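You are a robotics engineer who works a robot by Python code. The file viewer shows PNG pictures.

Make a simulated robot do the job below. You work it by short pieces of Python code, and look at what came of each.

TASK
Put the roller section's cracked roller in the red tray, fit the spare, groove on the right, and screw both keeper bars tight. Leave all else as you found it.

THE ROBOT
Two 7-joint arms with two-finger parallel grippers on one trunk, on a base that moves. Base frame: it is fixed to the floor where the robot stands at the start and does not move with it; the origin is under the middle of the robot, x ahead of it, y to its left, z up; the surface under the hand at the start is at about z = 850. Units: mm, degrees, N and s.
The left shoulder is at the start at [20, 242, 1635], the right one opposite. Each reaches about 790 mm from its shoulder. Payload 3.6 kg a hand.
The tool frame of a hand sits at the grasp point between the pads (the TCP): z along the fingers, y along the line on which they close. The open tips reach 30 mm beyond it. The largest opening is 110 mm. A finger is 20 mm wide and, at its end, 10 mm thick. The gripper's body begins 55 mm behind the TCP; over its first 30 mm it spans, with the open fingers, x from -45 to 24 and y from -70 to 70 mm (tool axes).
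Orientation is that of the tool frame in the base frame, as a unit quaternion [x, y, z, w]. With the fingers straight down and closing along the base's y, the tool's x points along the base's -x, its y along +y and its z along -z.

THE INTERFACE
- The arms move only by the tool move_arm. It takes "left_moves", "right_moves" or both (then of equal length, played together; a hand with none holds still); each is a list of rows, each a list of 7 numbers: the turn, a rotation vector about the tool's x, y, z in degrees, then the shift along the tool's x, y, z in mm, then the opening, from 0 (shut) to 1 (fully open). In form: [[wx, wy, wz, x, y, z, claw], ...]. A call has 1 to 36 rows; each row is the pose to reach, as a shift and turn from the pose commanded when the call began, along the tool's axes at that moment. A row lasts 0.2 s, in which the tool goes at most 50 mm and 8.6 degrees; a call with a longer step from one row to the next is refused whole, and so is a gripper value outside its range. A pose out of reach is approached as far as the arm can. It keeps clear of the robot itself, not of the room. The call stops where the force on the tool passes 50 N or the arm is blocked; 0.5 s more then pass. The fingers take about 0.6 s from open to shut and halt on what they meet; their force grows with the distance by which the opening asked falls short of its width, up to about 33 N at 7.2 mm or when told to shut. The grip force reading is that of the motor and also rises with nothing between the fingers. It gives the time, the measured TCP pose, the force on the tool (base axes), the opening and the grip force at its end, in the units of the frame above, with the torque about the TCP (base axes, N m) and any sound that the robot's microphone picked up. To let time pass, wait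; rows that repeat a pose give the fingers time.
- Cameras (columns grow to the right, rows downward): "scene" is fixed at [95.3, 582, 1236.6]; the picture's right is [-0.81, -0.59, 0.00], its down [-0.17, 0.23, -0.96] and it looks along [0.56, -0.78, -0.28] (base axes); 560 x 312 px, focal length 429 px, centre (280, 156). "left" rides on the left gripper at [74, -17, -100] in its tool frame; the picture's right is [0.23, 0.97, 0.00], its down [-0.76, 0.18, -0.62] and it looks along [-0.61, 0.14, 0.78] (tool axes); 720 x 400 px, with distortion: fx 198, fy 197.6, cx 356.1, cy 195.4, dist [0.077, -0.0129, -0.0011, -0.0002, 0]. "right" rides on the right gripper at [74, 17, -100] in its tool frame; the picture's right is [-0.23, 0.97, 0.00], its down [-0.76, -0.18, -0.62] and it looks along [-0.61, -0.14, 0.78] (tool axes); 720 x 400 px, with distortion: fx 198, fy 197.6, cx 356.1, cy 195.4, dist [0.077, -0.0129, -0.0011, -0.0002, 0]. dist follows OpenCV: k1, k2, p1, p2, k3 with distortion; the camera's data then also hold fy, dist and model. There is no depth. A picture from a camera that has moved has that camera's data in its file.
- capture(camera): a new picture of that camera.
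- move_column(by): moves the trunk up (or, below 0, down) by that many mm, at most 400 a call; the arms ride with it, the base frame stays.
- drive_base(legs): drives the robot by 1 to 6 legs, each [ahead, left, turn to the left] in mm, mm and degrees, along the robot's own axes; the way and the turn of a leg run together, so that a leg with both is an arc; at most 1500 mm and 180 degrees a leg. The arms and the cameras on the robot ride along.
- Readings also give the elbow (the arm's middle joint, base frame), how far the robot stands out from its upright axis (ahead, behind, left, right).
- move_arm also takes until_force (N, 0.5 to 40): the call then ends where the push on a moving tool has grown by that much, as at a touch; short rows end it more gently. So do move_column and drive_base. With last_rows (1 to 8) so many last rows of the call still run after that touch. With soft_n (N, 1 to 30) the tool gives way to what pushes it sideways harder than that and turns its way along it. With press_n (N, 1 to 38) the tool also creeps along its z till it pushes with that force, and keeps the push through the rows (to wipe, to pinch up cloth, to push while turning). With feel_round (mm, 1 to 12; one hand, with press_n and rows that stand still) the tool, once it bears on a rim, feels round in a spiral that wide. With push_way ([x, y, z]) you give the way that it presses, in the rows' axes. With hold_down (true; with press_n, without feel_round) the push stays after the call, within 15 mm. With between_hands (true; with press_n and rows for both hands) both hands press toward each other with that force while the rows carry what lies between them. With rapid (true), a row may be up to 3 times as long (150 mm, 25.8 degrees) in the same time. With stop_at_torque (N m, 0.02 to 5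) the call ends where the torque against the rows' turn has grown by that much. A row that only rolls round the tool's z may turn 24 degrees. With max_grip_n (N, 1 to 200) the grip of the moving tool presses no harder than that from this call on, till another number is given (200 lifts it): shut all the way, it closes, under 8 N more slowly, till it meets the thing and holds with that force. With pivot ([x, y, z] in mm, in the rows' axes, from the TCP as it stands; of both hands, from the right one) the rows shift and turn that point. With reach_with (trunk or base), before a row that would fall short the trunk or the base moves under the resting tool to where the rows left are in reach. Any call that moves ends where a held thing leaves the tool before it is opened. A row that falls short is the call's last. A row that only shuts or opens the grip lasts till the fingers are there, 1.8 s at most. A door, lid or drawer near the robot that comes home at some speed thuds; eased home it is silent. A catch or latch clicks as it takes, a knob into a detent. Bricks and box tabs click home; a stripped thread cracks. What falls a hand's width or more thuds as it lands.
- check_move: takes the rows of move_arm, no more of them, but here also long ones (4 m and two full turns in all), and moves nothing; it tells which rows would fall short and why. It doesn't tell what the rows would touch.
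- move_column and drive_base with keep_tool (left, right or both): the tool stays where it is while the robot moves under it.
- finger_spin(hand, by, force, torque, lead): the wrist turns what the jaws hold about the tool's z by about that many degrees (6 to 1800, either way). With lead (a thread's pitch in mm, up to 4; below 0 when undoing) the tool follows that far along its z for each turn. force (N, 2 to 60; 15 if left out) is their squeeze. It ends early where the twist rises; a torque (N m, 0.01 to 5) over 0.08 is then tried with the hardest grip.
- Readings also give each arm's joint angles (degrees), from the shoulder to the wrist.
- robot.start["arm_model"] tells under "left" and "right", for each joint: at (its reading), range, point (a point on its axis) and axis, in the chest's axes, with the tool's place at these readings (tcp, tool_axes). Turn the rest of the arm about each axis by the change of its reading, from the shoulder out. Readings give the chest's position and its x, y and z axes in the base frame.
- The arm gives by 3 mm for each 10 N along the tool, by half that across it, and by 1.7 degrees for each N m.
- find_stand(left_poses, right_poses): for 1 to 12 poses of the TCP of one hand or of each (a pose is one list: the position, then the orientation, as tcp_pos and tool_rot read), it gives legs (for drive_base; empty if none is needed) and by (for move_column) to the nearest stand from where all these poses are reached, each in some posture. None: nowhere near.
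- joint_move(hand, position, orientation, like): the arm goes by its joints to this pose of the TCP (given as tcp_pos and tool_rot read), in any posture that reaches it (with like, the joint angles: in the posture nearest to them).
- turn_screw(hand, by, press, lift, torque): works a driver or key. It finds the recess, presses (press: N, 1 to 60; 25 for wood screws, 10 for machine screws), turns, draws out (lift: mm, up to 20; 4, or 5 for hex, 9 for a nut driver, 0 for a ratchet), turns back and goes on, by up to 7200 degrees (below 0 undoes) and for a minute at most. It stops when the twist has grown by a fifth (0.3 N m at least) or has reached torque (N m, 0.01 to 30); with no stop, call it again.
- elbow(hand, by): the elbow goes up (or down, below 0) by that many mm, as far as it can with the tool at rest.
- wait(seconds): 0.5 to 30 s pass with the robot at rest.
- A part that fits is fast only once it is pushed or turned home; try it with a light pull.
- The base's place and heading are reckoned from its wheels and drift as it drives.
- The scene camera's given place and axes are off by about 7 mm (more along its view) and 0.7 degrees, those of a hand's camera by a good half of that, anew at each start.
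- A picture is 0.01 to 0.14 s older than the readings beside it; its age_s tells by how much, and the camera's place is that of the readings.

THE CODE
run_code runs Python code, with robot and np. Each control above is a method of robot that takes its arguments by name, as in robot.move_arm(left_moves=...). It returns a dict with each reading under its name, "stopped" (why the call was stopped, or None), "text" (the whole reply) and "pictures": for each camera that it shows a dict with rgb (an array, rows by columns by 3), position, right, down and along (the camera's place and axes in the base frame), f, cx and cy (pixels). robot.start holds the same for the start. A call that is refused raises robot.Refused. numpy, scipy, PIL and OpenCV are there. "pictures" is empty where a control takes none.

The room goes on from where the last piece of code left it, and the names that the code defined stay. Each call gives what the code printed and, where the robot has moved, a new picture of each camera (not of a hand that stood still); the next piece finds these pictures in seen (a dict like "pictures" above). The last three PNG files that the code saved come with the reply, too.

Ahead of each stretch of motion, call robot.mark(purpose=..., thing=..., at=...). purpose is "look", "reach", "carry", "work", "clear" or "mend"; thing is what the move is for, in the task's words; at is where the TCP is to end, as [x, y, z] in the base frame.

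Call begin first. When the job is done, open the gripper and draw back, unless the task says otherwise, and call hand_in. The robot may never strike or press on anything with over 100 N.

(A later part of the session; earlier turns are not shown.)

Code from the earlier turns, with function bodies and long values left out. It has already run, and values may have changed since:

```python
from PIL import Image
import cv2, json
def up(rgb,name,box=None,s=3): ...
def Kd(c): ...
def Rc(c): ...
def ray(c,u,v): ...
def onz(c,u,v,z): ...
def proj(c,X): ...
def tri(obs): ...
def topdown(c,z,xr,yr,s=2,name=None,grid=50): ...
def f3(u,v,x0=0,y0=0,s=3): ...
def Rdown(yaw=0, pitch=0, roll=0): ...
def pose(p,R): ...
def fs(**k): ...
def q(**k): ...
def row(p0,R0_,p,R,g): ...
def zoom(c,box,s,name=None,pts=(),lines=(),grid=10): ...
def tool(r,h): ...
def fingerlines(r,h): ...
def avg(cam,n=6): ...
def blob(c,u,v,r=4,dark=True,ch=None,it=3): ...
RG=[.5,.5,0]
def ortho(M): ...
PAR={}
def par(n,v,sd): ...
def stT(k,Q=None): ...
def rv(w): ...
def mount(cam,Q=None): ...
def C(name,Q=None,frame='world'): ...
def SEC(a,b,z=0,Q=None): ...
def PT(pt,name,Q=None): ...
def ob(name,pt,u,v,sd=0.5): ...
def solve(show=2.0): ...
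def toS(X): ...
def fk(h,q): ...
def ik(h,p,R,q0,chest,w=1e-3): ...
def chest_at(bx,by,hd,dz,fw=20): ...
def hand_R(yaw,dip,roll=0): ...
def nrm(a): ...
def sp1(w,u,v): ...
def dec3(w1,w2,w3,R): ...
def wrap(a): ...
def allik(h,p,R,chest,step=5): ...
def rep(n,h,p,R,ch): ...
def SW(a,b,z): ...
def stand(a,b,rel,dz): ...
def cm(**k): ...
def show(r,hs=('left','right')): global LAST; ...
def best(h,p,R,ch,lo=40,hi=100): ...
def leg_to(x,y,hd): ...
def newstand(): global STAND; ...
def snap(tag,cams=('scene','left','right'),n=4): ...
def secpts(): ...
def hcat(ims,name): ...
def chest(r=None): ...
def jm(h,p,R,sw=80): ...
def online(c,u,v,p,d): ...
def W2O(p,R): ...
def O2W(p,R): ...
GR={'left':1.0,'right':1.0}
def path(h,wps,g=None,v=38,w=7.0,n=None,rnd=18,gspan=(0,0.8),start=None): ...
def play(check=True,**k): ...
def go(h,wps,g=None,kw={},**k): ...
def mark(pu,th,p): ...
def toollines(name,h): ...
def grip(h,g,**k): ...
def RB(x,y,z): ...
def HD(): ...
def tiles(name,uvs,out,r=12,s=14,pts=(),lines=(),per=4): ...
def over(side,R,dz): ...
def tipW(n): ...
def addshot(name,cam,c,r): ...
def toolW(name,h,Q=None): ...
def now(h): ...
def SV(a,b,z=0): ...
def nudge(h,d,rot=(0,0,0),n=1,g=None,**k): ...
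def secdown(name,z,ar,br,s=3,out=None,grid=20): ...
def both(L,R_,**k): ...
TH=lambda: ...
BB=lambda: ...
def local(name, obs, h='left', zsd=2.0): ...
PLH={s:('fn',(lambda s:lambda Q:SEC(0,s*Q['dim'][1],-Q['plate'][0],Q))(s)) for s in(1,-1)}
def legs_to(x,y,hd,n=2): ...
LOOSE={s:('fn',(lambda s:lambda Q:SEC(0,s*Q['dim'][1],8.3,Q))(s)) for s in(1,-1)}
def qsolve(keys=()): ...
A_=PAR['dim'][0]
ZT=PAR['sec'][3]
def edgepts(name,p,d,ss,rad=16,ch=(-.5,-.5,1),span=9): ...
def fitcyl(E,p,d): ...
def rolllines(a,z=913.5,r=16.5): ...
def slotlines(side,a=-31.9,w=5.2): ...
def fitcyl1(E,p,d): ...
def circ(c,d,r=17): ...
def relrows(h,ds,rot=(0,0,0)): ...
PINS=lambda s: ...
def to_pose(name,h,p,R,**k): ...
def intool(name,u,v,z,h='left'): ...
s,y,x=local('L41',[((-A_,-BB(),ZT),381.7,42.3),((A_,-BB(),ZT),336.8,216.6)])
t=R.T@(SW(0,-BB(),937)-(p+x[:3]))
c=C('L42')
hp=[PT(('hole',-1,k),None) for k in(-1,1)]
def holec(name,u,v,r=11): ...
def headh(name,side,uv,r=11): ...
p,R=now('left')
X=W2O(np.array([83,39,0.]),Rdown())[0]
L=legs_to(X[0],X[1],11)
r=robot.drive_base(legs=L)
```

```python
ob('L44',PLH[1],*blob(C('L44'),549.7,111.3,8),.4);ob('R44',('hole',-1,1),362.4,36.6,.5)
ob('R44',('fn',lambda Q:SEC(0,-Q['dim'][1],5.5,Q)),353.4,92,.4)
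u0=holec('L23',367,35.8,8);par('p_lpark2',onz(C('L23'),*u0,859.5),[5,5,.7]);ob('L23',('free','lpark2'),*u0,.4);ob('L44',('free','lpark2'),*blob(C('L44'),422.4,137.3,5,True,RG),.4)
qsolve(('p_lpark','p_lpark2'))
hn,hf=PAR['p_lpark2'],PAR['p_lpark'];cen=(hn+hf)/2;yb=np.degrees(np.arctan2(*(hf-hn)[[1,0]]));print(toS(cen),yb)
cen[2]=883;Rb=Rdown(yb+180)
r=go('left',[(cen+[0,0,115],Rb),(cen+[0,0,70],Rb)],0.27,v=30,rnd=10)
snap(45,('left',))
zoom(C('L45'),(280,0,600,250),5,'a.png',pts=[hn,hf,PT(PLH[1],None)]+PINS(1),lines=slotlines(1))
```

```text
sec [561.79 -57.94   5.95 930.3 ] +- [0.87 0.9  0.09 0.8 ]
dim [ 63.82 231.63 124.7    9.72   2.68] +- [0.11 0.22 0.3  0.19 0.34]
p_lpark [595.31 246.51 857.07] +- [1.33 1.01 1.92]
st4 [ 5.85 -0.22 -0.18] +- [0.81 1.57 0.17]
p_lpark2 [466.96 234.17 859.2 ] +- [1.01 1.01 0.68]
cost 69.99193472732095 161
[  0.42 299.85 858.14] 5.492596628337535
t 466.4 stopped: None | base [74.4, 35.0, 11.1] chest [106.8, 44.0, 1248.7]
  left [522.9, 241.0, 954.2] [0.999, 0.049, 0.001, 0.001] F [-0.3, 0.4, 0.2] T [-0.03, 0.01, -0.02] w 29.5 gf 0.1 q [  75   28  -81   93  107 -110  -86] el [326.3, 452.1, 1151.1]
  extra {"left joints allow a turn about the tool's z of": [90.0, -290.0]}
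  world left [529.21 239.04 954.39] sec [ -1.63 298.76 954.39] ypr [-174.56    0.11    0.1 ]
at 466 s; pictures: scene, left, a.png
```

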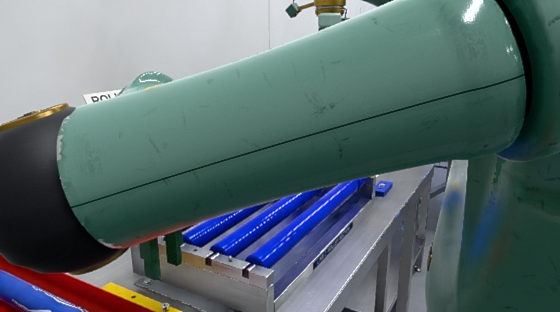

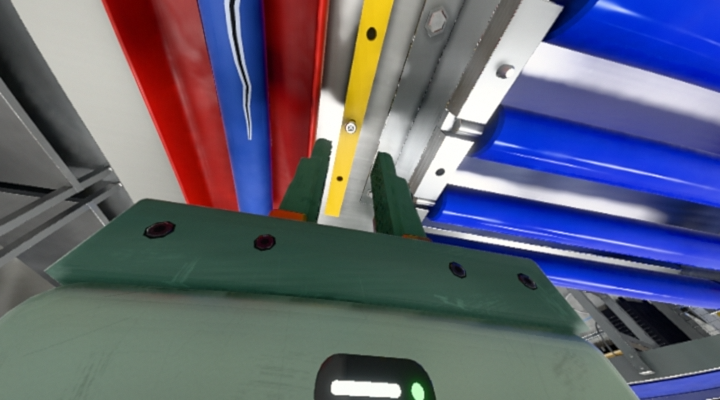

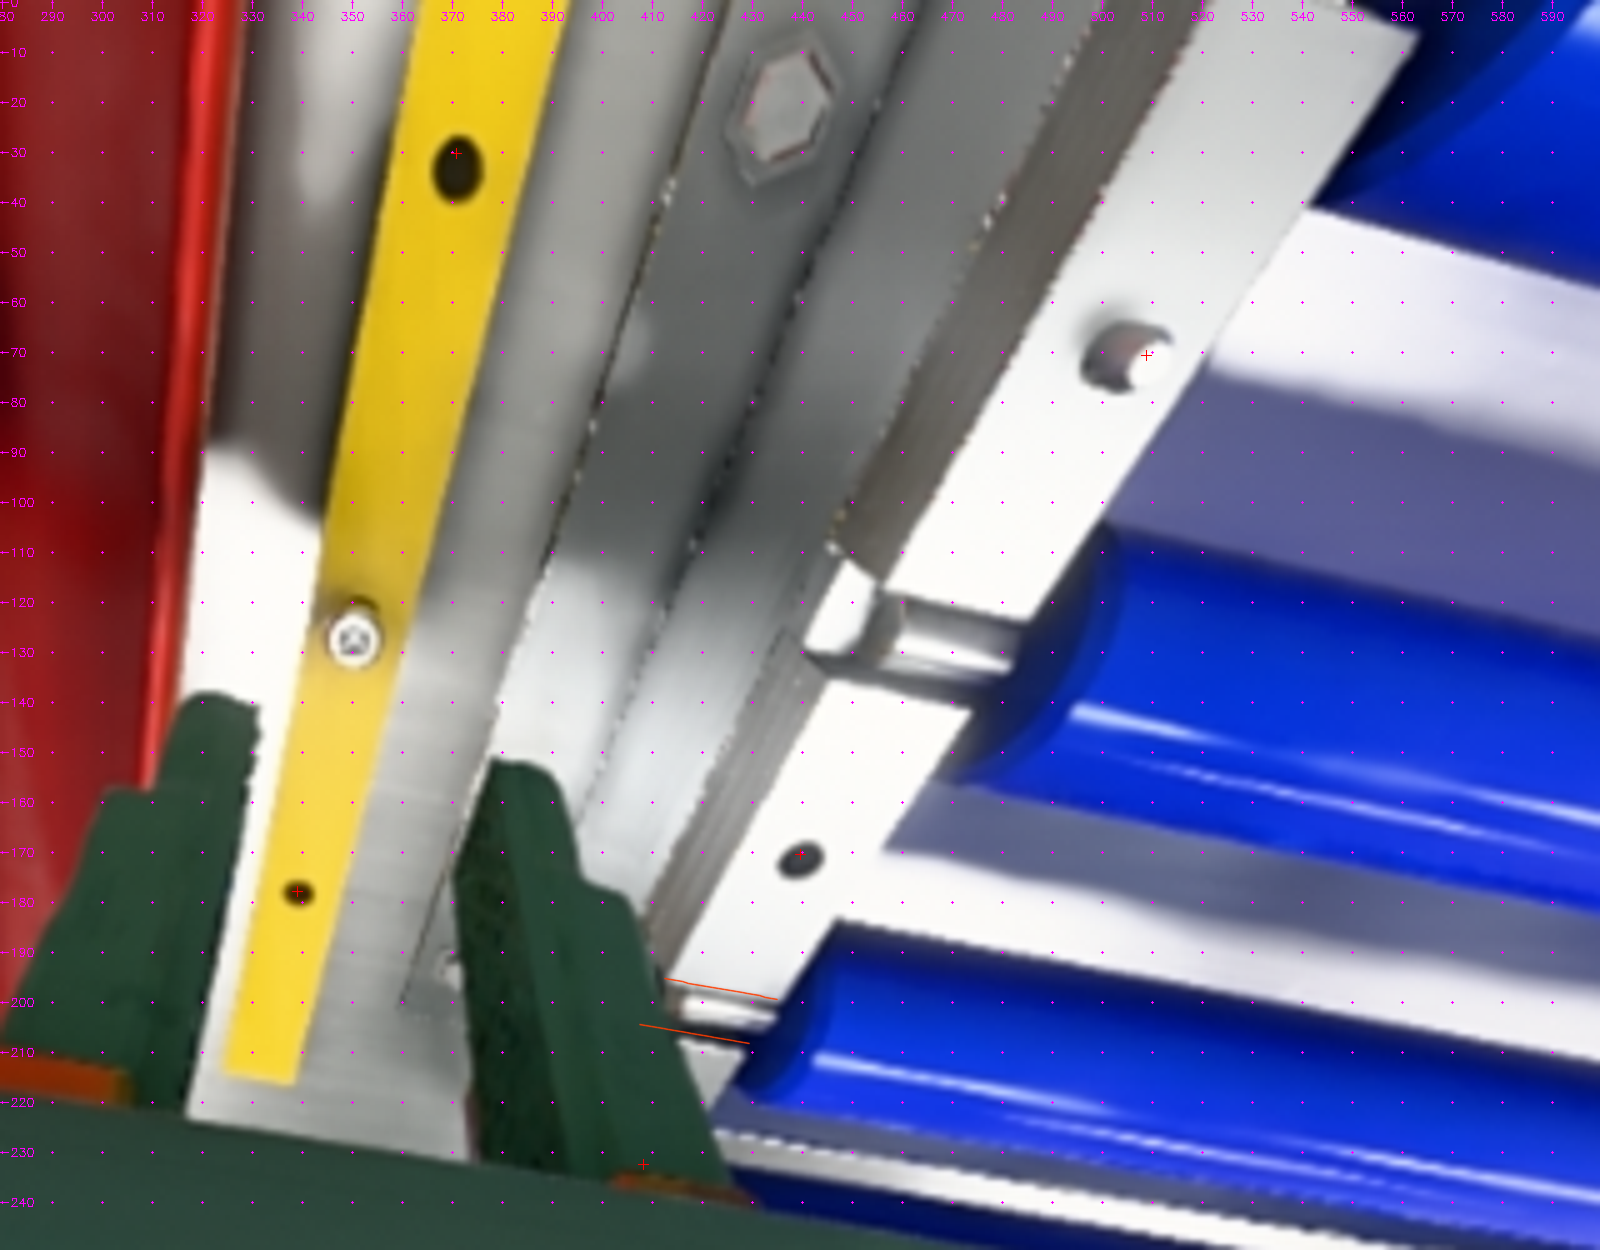

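```python
ob('L45',PLH[1],439.7,171.6,.3);ob('L45',('free','lpark'),371.1,33.2,.4);ob('L45',('free','lpark2'),339.2,178.2,.3)
qsolve(('p_lpark','p_lpark2','plate'));A_=PAR['dim'][0];ZT=PAR['sec'][3]
c=C('L45');hf=onz(c,371.1,33.2,859.3);hn=onz(c,339.2,178.2,859.3);cen=(hn+hf)/2;yb=np.degrees(np.arctan2(*(hf-hn)[[1,0]]));print(toS(cen),yb,np.linalg.norm(hf-hn))
print('pin',toS(onz(c,509.8,72.8,ZT-3)),'thread',toS(onz(c,439.7,171.6,ZT-10)))
cen[2]=883.3
r=play(left_moves=to_pose('L45','left',cen,Rdown(yb+180),v=24))
r=grip('left',0)
snap(46,('left',));print(toS(toolW('L46','left')[0]))
if 17<r['left_grip_width']<22:
    mark('carry','left keeper bar',SW(0,BB(),953))
    p=toolW('L46','left')[0]
    r=play(left_moves=to_pose('L46','left',[p+[0,0,92],SW(0,BB(),980),SW(0,BB(),967)],Rdown(TH()+180),v=26,rnd=7))
    snap(47,('left','scene'));print(toS(toolW('L47','left')[0]))
    hcat([zoom(C('L47'),(320,0,440,190),6,pts=PINS(1)),zoom(C('S47'),(150,220,290,300),6)],'a.png')
```

```text
sec [561.79 -58.01   5.94 930.5 ] +- [0.87 0.89 0.09 0.75]
dim [ 63.83 231.69 124.72   9.72   2.67] +- [0.11 0.21 0.3  0.19 0.34]
plate [10.42] +- [0.61]
p_lpark [594.73 246.35 858.3 ] +- [1.01 0.97 1.21]
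st4 [ 6.14  0.35 -0.23] +- [0.74 1.4  0.15]
p_lpark2 [467.04 234.32 859.02] +- [0.99 0.96 0.65]
cost 71.29086299184777 164
[  0.27 299.99 859.3 ] 5.318288002593377 127.91717670127476
pin [ 63.89 231.35 927.5 ] thread [  0.14 231.9  920.5 ]
t 467.9 stopped: None | base [74.4, 35.1, 11.1] chest [105.2, 43.5, 1250.2]
  left [524.8, 244.1, 884.8] [0.999, 0.05, 0.001, -0.001] F [-1.7, 1.0, 10.7] T [0.27, 0.04, 0.0] w 29.6 gf 0.7 q [  67   25  -81   86   97 -103  -94] el [316.7, 439.0, 1113.1]
  extra {"left joints allow a turn about the tool's z of": [70.0, -270.0]}
  world left [531.63 242.45 885.15] sec [  1.08 301.97 885.15] ypr [-174.49    0.11   -0.13]
t 468.4 stopped: None | base [74.4, 35.1, 11.1] chest [104.9, 43.8, 1250.1]
  left [525.5, 243.7, 886.0] [0.999, 0.048, 0.0, -0.004] F [-1.7, 4.2, 11.5] T [0.27, 0.06, 0.0] w 17.6 gf 33.1 q [  67   25  -81   86   97 -103  -94] el [316.1, 439.1, 1112.0]
  extra {'left_mean force': [-1.51, 2.8, 11.15], 'right_mean force': [0.27, -0.17, -0.7], "left joints allow a turn about the tool's z of": [70.0, -270.0]}
  world left [532.32 242.05 886.35] sec [  1.73 301.49 886.35] ypr [-174.72    0.01   -0.48]
[  1.18 302.16 887.07]
t 470.6 stopped: None | base [74.4, 35.1, 11.1] chest [107.8, 43.8, 1250.2]
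  left [533.0, 173.4, 963.3] [0.999, 0.052, -0.002, 0.004] F [-0.4, 0.5, -0.9] T [0.03, 0.01, 0.02] w 17.5 gf 32.9 q [  78   17  -82   87  109 -111  -80] el [353.2, 405.7, 1154.4]
  extra {"left joints allow a turn about the tool's z of": [100.0, -290.0]}
  world left [539.55 171.72 963.65] sec [  1.64 230.79 963.65] ypr [-174.26   -0.26    0.43]
[  0.68 230.89 964.04]
at 471 s; pictures: scene, left, a.png
```

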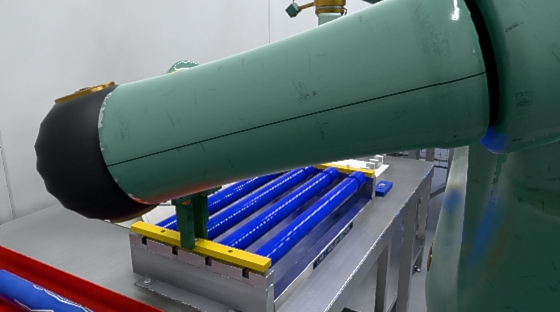

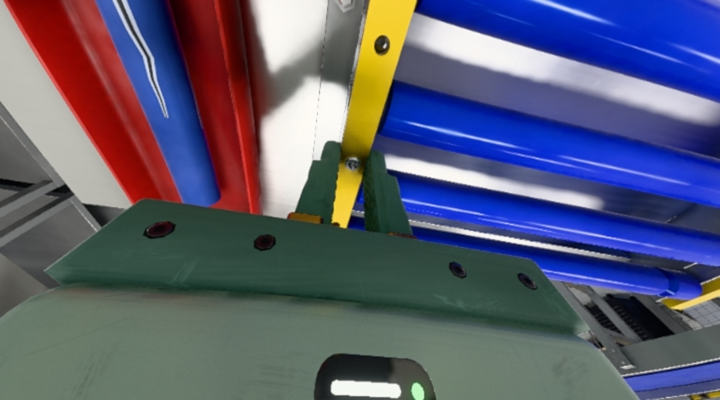

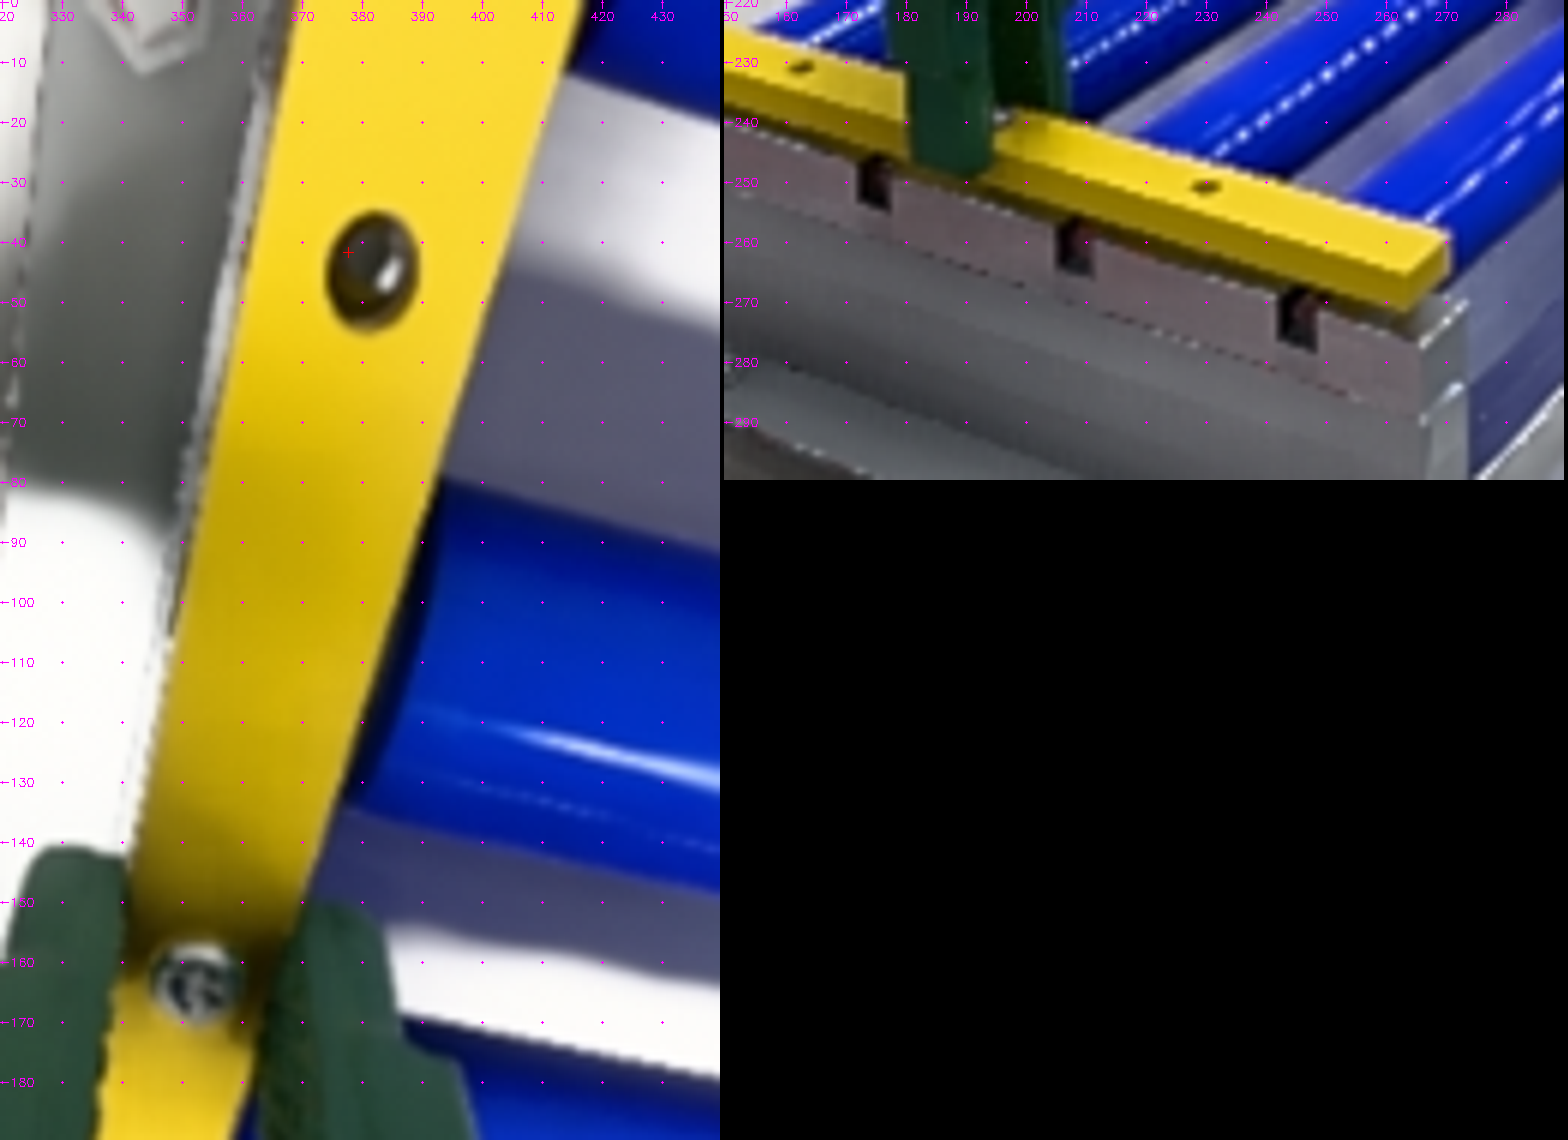

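```python
p,R=toolW('L47','left')
for z in(26,27,28): t=intool('L47',381.5,45,z);print(t,toS(p+R@t))
print('pin seen',toS(onz(C('L47'),380,42.5,ZT-3)))
cs=C('S47')
for uv in(blob(cs,162.5,230.8,3.5,True,RG),blob(cs,230,250.8,3.5,True,RG)):
    print(uv,[toS(onz(cs,*uv,z)) for z in(935.5,937)])
print('seated',[toS(onz(cs,*uv,ZT)) for uv in((162.36,234.25),(229.75,254.51))])
hcat([zoom(C('L47'),(366,28,398,62),18,grid=5),secdown('L45',880,(-100,80),(260,480),2.2),secdown('L47',880,(-100,80),(260,480),2.2)],'a.png')
hcat([secdown('L45',853,(-60,110),(220,290),5,grid=10),secdown('L47',853,(-60,110),(220,290),5,grid=10),zoom(C('L46'),(240,60,440,240),4)],'b.png')
```

```text
[62.76 -0.04 26.  ] [ 63.31 230.59 937.75]
[62.73  0.07 27.  ] [ 63.28 230.47 936.75]
[62.71  0.18 28.  ] [ 63.25 230.35 935.75]
pin seen [ 63.76 230.43 927.5 ]
(162.68, 230.78) [array([ 64.98, 230.05, 935.5 ]), array([ 62.69, 232.25, 937.  ])]
(229.86, 250.71) [array([-62.87, 229.7 , 935.5 ]), array([-64.51, 231.91, 937.  ])]
seated [array([ 64.37, 231.88, 930.5 ]), array([-63.67, 231.34, 930.5 ])]
at 471 s; pictures: a.png, b.png
```

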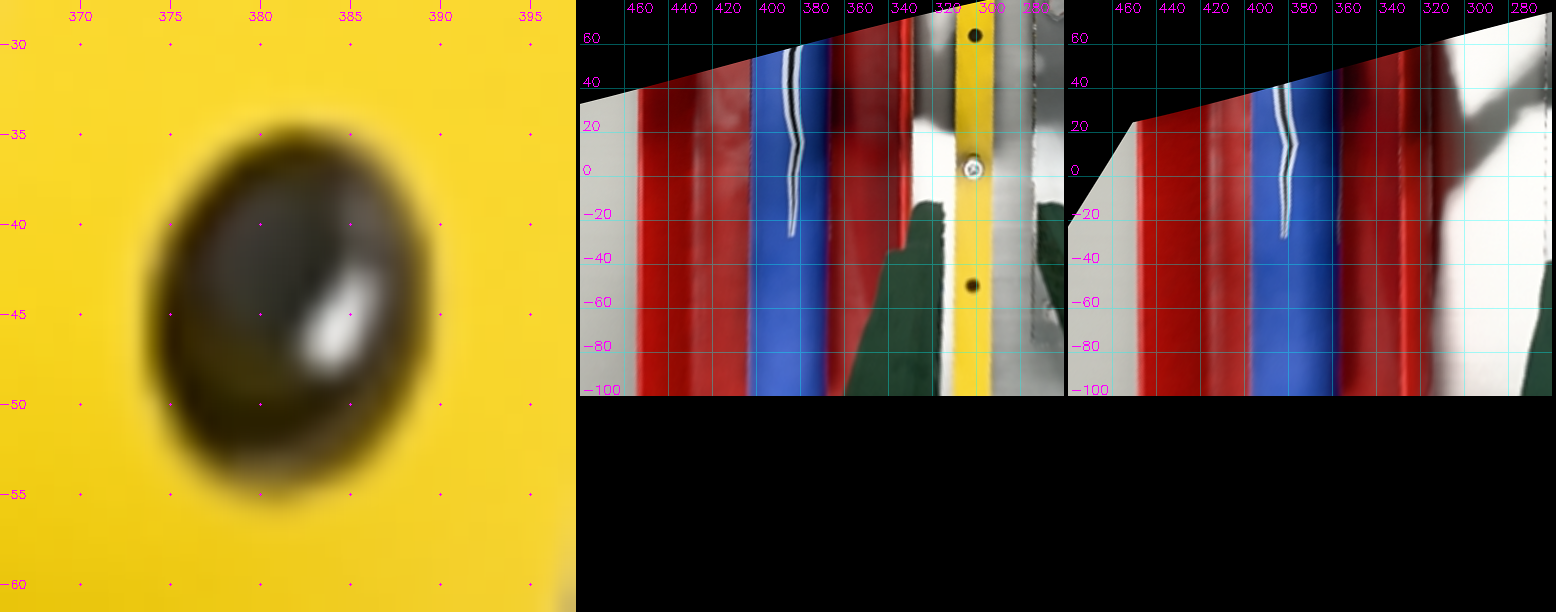

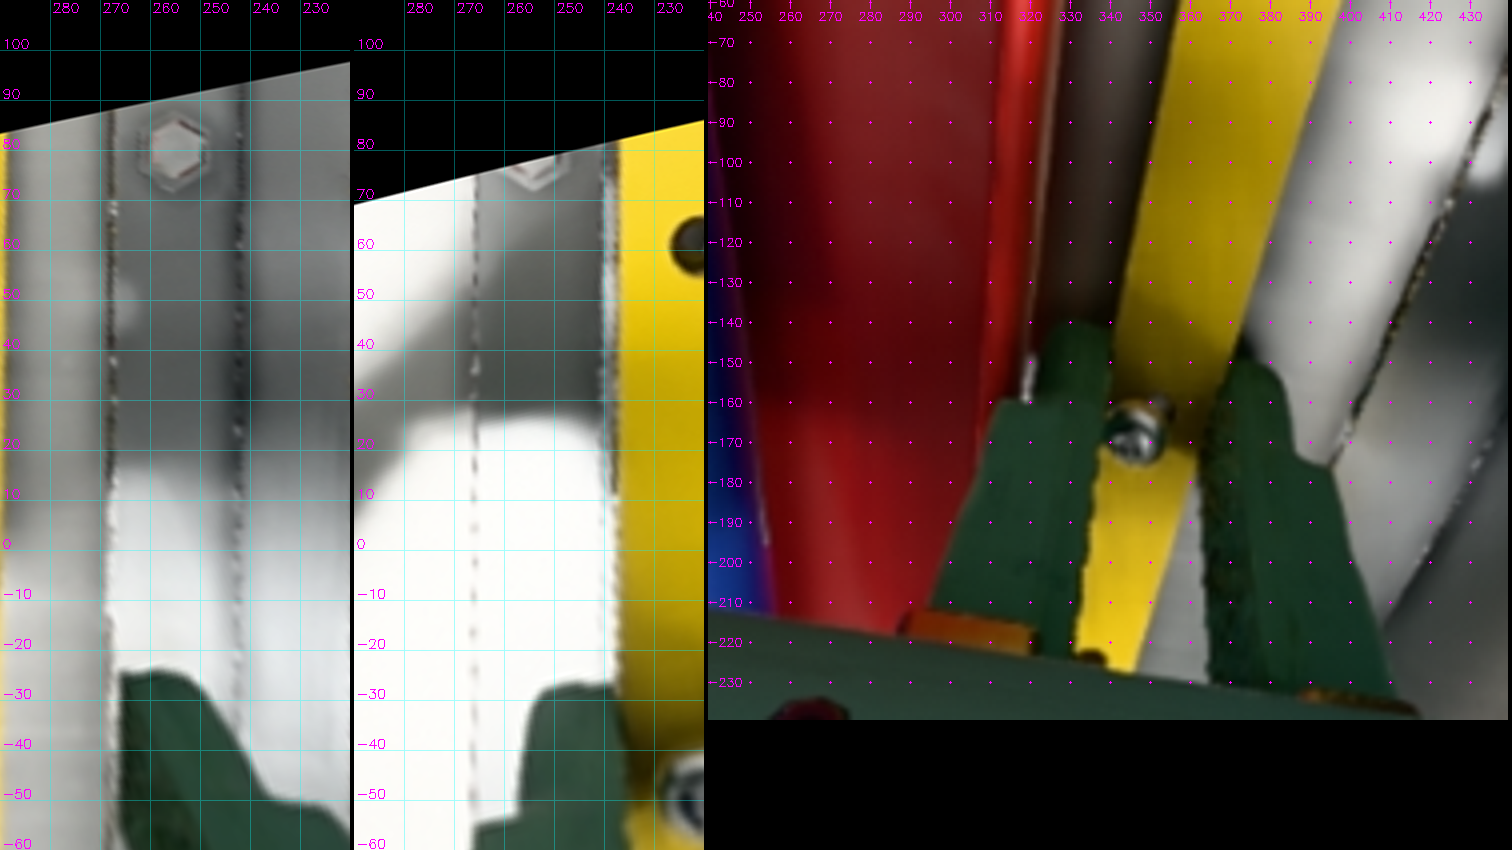

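```python
r=play(check=False,left_moves=relrows('left',[SV(0.3,0.2,-z) for z in(1.5,3,4.5,6,7,8,9)],rot=(0.2,-0.15,0.0)),until_force=5)
snap(48,('left','scene'));print(toS(toolW('L48','left')[0]))
cs=C('S48');print(blob(cs,162.4,234,3.5,True,RG),blob(cs,229.8,254.3,3.5,True,RG))
hcat([zoom(C('L48'),(320,0,440,190),6,pts=PINS(1)),zoom(C('S48'),(150,220,290,300),6)],'a.png')
```

```text
t 472.4 stopped: stopped in row 7 (left hand): the force on the tool changed by as much as was asked; the commanded pose now lies on the row's line, as far along as the tool got | base [74.4, 35.0, 11.1] chest [107.7, 43.5, 1250.2]
  left [532.7, 173.4, 956.9] [0.999, 0.053, 0.0, 0.001] F [-0.1, 0.4, 2.4] T [0.02, 0.15, 0.0] w 17.5 gf 33.2 q [  77   17  -83   87  108 -110  -81] el [356.7, 404.6, 1152.5]
  extra {"left joints allow a turn about the tool's z of": [100.0, -280.0], 'stopped in row 7 (left hand)': "the force on the tool changed by as much as was asked; the commanded pose now lies on the row's line, as far along as the tool got"}
  world left [539.25 171.72 957.25] sec [  1.34 230.83 957.25] ypr [-174.14   -0.02    0.1 ]
[  0.63 230.93 957.98]
(162.18, 234.34) (229.48, 254.58)
at 472 s; pictures: scene, left, a.png
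```

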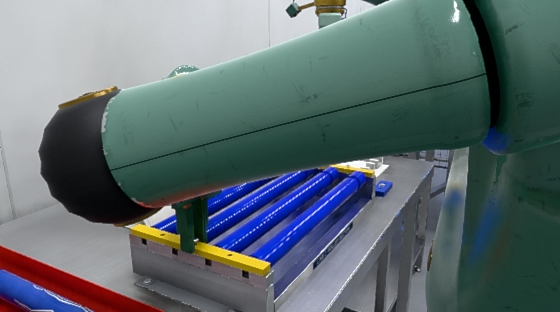

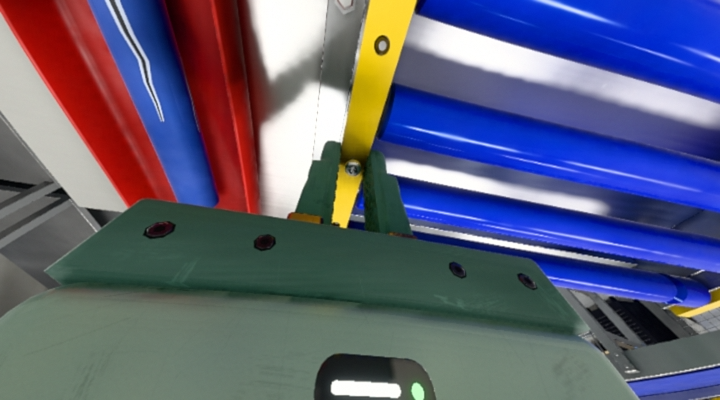

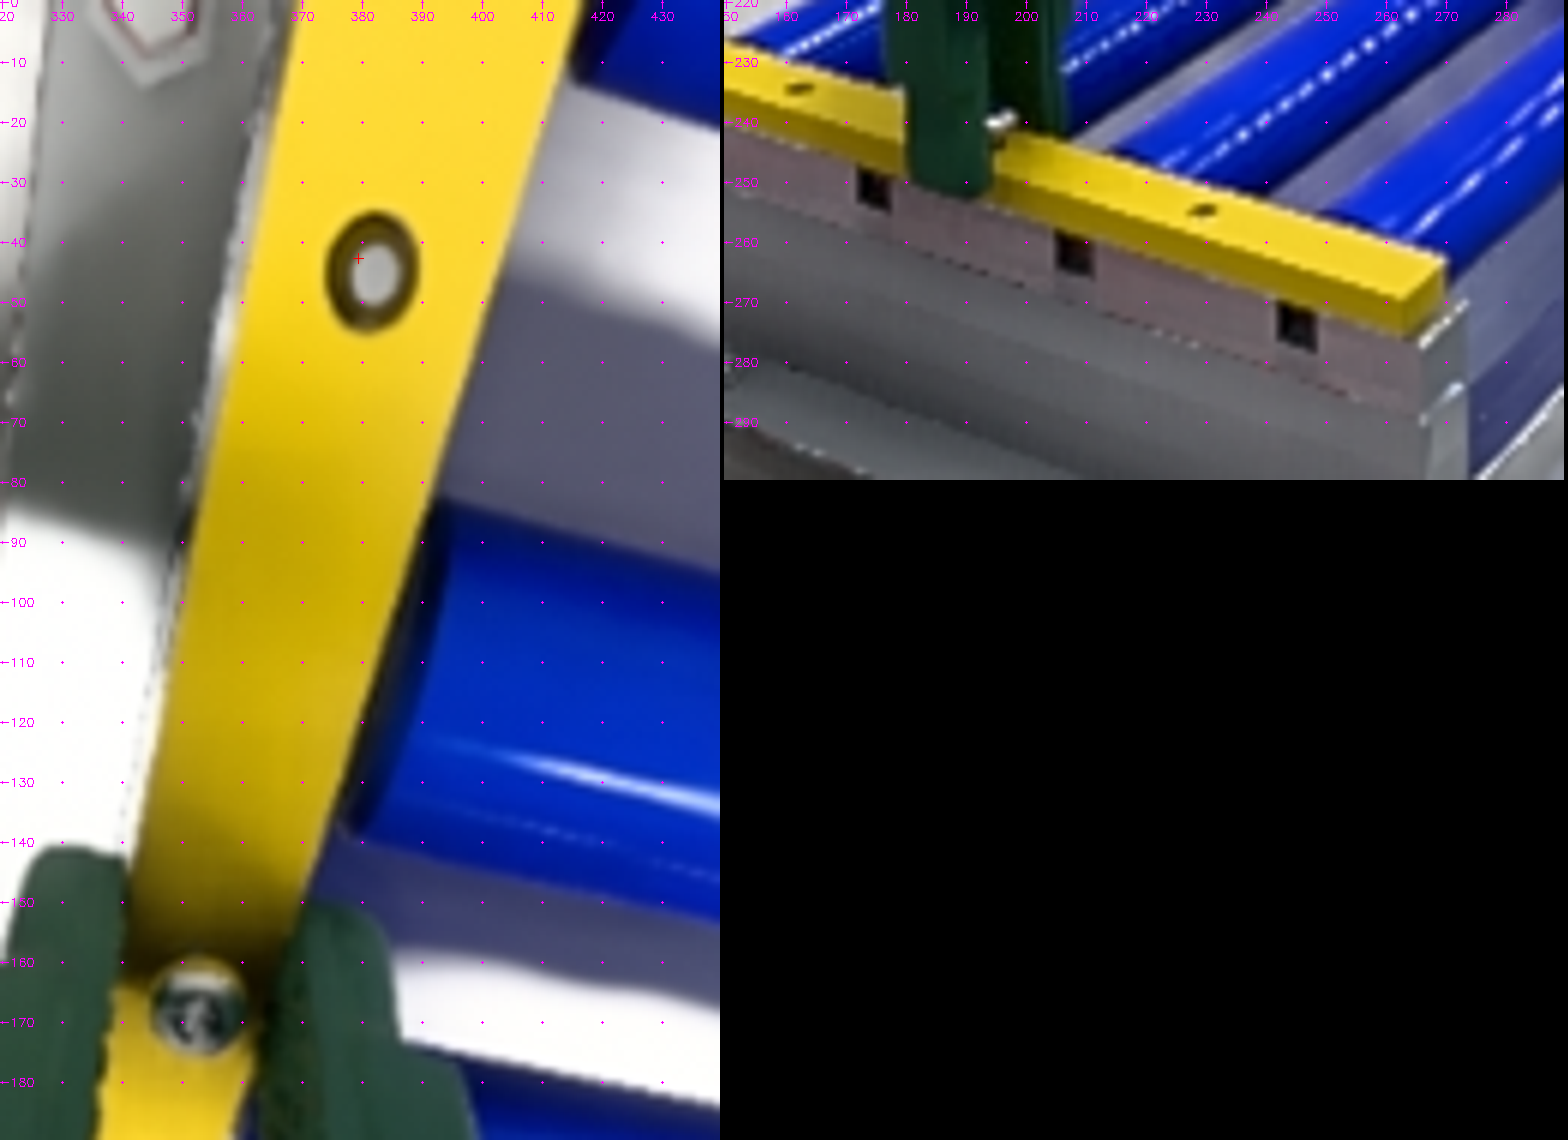

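```python
mark('reach','left keeper bar screw',SW(0,BB(),965))
r=play(check=False,left_moves=[[0,0,0,0,0,0,0.25],[0,0,0,-1.2,0.2,-4,0.25],[0,0,0,-1.2,0.2,-8,0.25]])
snap(49,('left','scene'))
c=C('L49');hp=[PT(('hole',1,k),None) for k in(-1,1)];q_=[holec('L49',*a,rr) for a,rr in zip(proj(c,hp),(6,13))];print(q_)
s,y,x=local('L49',[((k*A_,BB(),ZT),*a) for k,a in zip((-1,1),q_)])
p,R=toolW('L49','left');t=R.T@(SW(0,BB(),ZT+7.2)-(p+x[:3]));print('screw in tool',t)
hp.append(PT(LOOSE[1],None));tiles('L49',proj(c,hp),'a.png',pts=hp,per=3,r=18)
```

```text
t 473.6 stopped: None | base [74.4, 35.0, 11.1] chest [107.8, 43.5, 1250.2]
  left [530.4, 174.0, 964.6] [0.999, 0.053, 0.0, 0.001] F [-0.4, 0.3, 0.2] T [0.03, -0.03, 0.0] w 28.0 gf 0.0 q [  78   18  -83   88  109 -111  -80] el [354.2, 405.5, 1155.9]
  extra {"left joints allow a turn about the tool's z of": [100.0, -280.0]}
  world left [536.95 172.33 964.95] sec [ -0.88 231.67 964.95] ypr [-174.14   -0.02    0.1 ]
[(337.28, 215.4), (382.49333333333334, 37.6)]
L49 corr [-0.2  -0.09  0.2   0.35] res px [ 0.    0.01 -0.   -0.  ] -> tool sec [ -1.43 232.18 966.17] yaw rel -179.83 pitch/roll [-0.04  0.14]
screw in tool [ 1.45  0.42 28.46]
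at 474 s; pictures: scene, left, a.png
```

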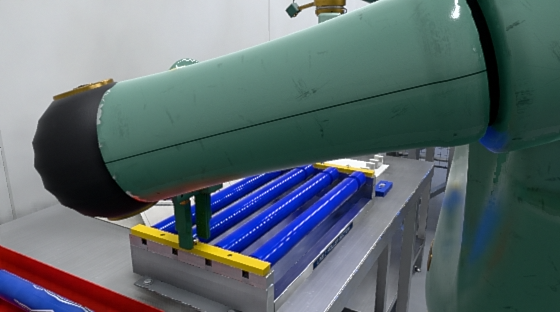

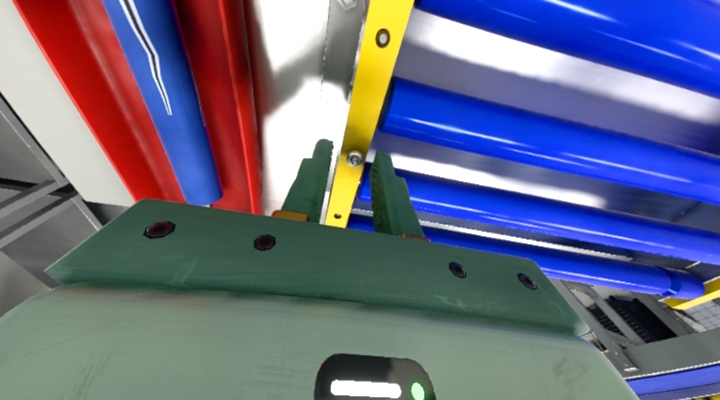

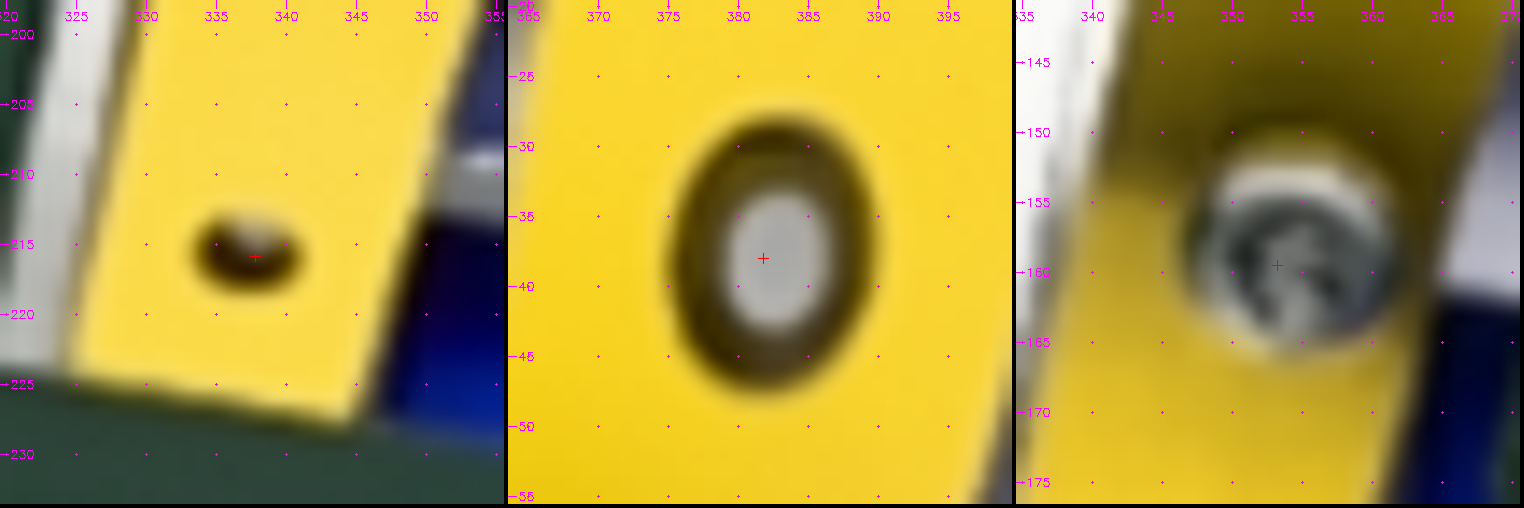

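```python
r=play(check=False,left_moves=[[0,0,0,1.0,0.4,0.2,0.17]])
mark('work','left keeper bar screw',SW(0,BB(),962))
r=robot.finger_spin(hand='left',by=1170,force=12,lead=1.0);show(r,('left',));GR['left']=r['left_grip_width']/110
snap(50);print(toS(toolW('L50','left')[0]))
hcat([zoom(C('L50'),(323,130,383,190),8)]+[zoom(C(n),(180,226,210,256),12,grid=5) for n in('S0','S49','S50')],'a.png')
tiles('R50',[(356,108)],'b.png',per=1,r=26,s=14,pts=[tipW('R50'),SW(0,-BB(),ZT+5.5)])
```

```text
t 474.3 stopped: None | base [74.4, 35.0, 11.1] chest [107.8, 43.6, 1250.2]
  left [531.5, 174.3, 966.7] [0.999, 0.053, 0.0, 0.001] F [-0.1, 0.6, 1.0] T [-0.04, -0.03, 0.0] w 19.0 gf 0.1 q [  78   17  -83   88  109 -111  -80] el [358.2, 405.9, 1157.9]
  extra {"left joints allow a turn about the tool's z of": [100.0, -280.0]}
  world left [538.05 172.63 967.05] sec [  0.25 231.85 967.05] ypr [-174.14   -0.02    0.1 ]
t 523.1 stopped: None | base [74.4, 35.1, 11.1] chest [107.8, 43.5, 1250.2]
  left [531.5, 174.2, 963.6] [0.672, 0.74, -0.007, 0.009] F [-0.2, 0.5, 1.1] T [-0.02, 0.02, -0.05] w 17.7 gf 0.0 q [ 87  18 -96  88 112 -96   5] el [361.7, 416.1, 1199.0]
  extra {'left_mean force': [0.34, -0.74, 0.7], 'right_mean force': [-0.05, 0.41, -0.87], 'fingers rolled': 1170.0, 'strokes': 8}
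[ -0.51 231.45 963.54]
at 523 s; pictures: scene, left, a.png, b.png
```

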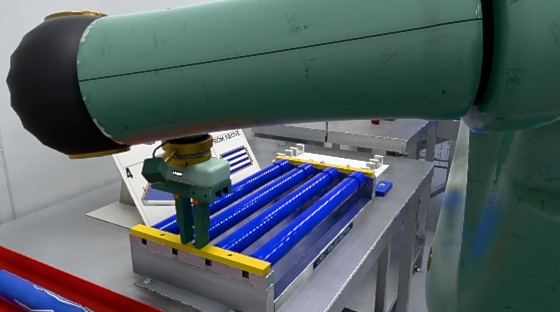

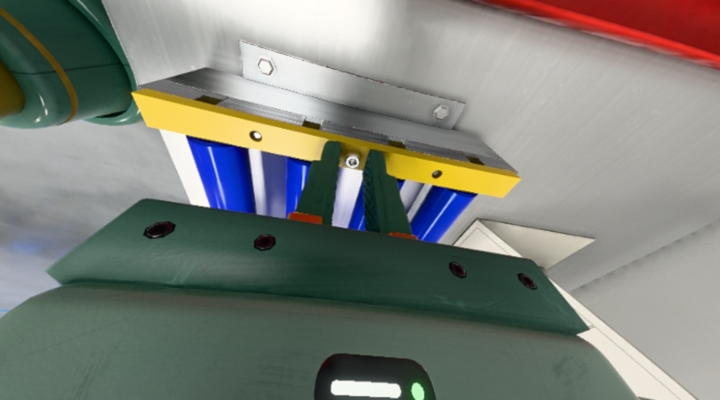

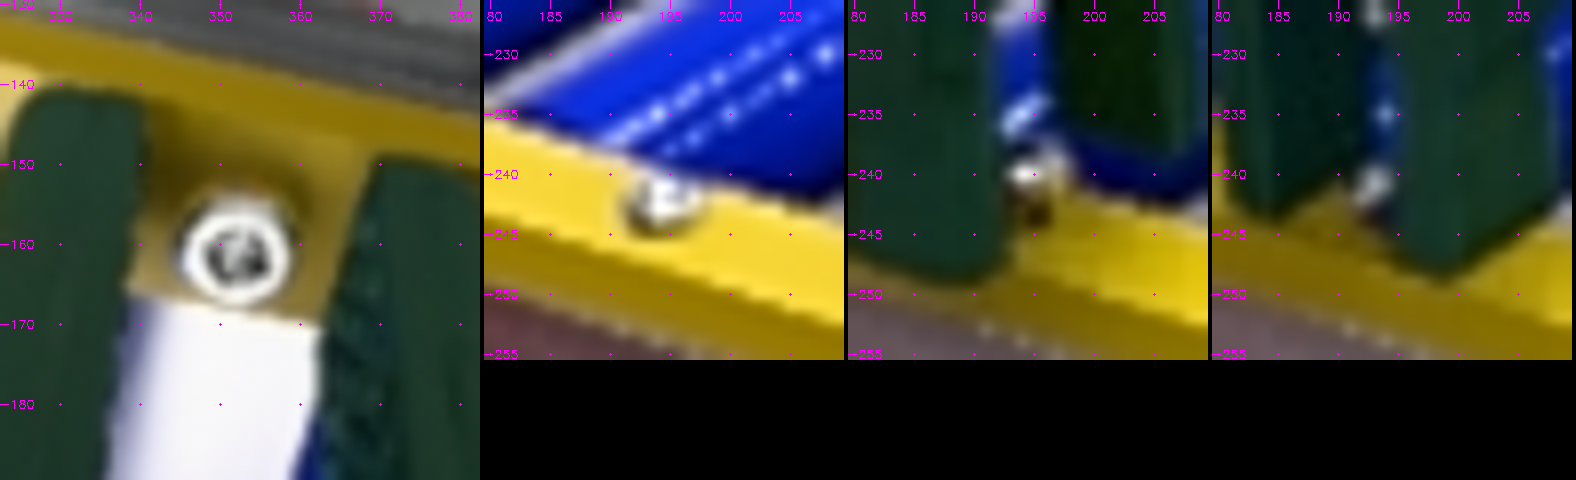

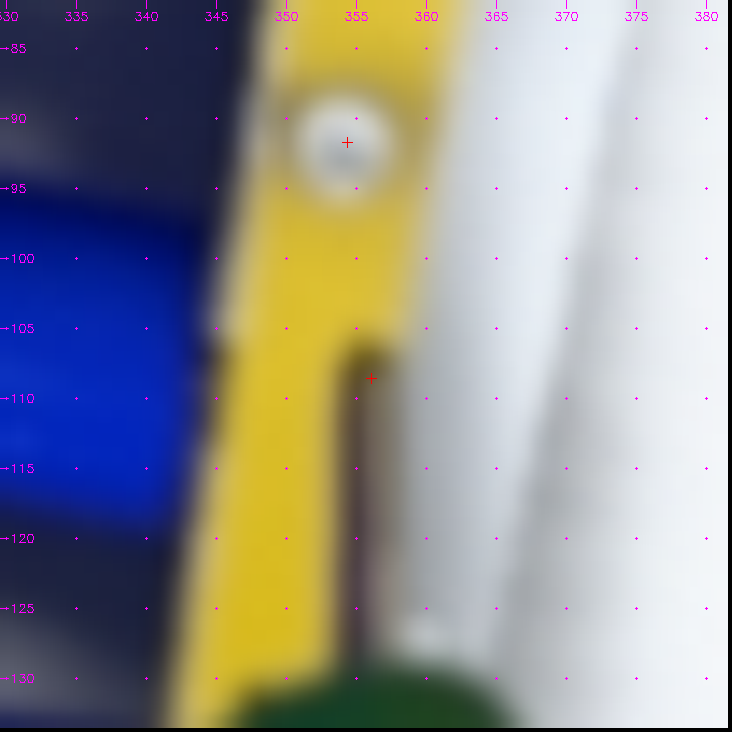

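```python
TIP=np.array([3.8,-0.3,187.3])
def tipW(n): p,R=toolW(n,'right');return p+R@TIP
Rw=Rdown(-150.5);pt=SW(0,-BB(),ZT+6.3+5.5)-Rw.apply(TIP)
p,R=now('left');pW=SW(10,395,1020)
mark('reach','right keeper bar screw',pt)
L=path('left',[(p+[0,0,22],R),(pW,Rdown(6))],0.5,w=8,rnd=6,gspan=(0.1,0.8))
r=both(L,to_pose('R50','right',[pt+[0,0,12],pt],Rw,n=8,rnd=4))
snap(51);print(toS(tipW('R51')))
sc=SW(0,-BB(),ZT+5.5)
zoom(C('R51'),(310,35,400,140),10,'a.png',lines=[[sc,sc+[0,0,30]]],pts=[tipW('R51'),sc,PT(('hole',-1,1),None)])
sl=SW(0,BB(),ZT+3.2)
hcat([zoom(C(n),(95,25,165,85),10,lines=[[sl,sl+[0,0,30]]],pts=[sl+[0,0,z] for z in(0,5,10)]) for n in('L9','L51')],'b.png')
```

```text
t 526.4 stopped: None | base [74.4, 35.0, 11.1] chest [107.9, 43.5, 1250.2]
  left [523.1, 338.2, 1018.2] [-0.055, 0.998, 0.002, 0.002] F [0.5, -0.6, -0.1] T [0.02, -0.03, -0.01] w 54.4 gf 0.1 q [ 103   40 -107   96  122  -92   77] el [298.0, 511.0, 1271.6]
  right [578.0, -289.6, 1128.4] [0.967, 0.253, 0.0, -0.002] F [0.8, 0.5, -0.5] T [-0.01, 0.01, 0.0] w 32.1 gf 33.2 q [  88   72  -67  102  140 -134 -119] el [347.3, -448.3, 1240.7]
  extra {"left joints allow a turn about the tool's z of": [280.0, -110.0], "right joints allow a turn about the tool's z of": [310.0, -70.0]}
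  world left [ 530.3   336.56 1018.55] sec [   9.5   395.7  1018.55] ypr [ 6.09 -0.23  0.23]
  world right [ 583.21 -290.77 1128.99] sec [  -2.77 -233.73 1128.99] ypr [-150.86    0.05   -0.22]
[   0.57 -230.9   941.84]
at 526 s; pictures: scene, right, left, a.png, b.png
```

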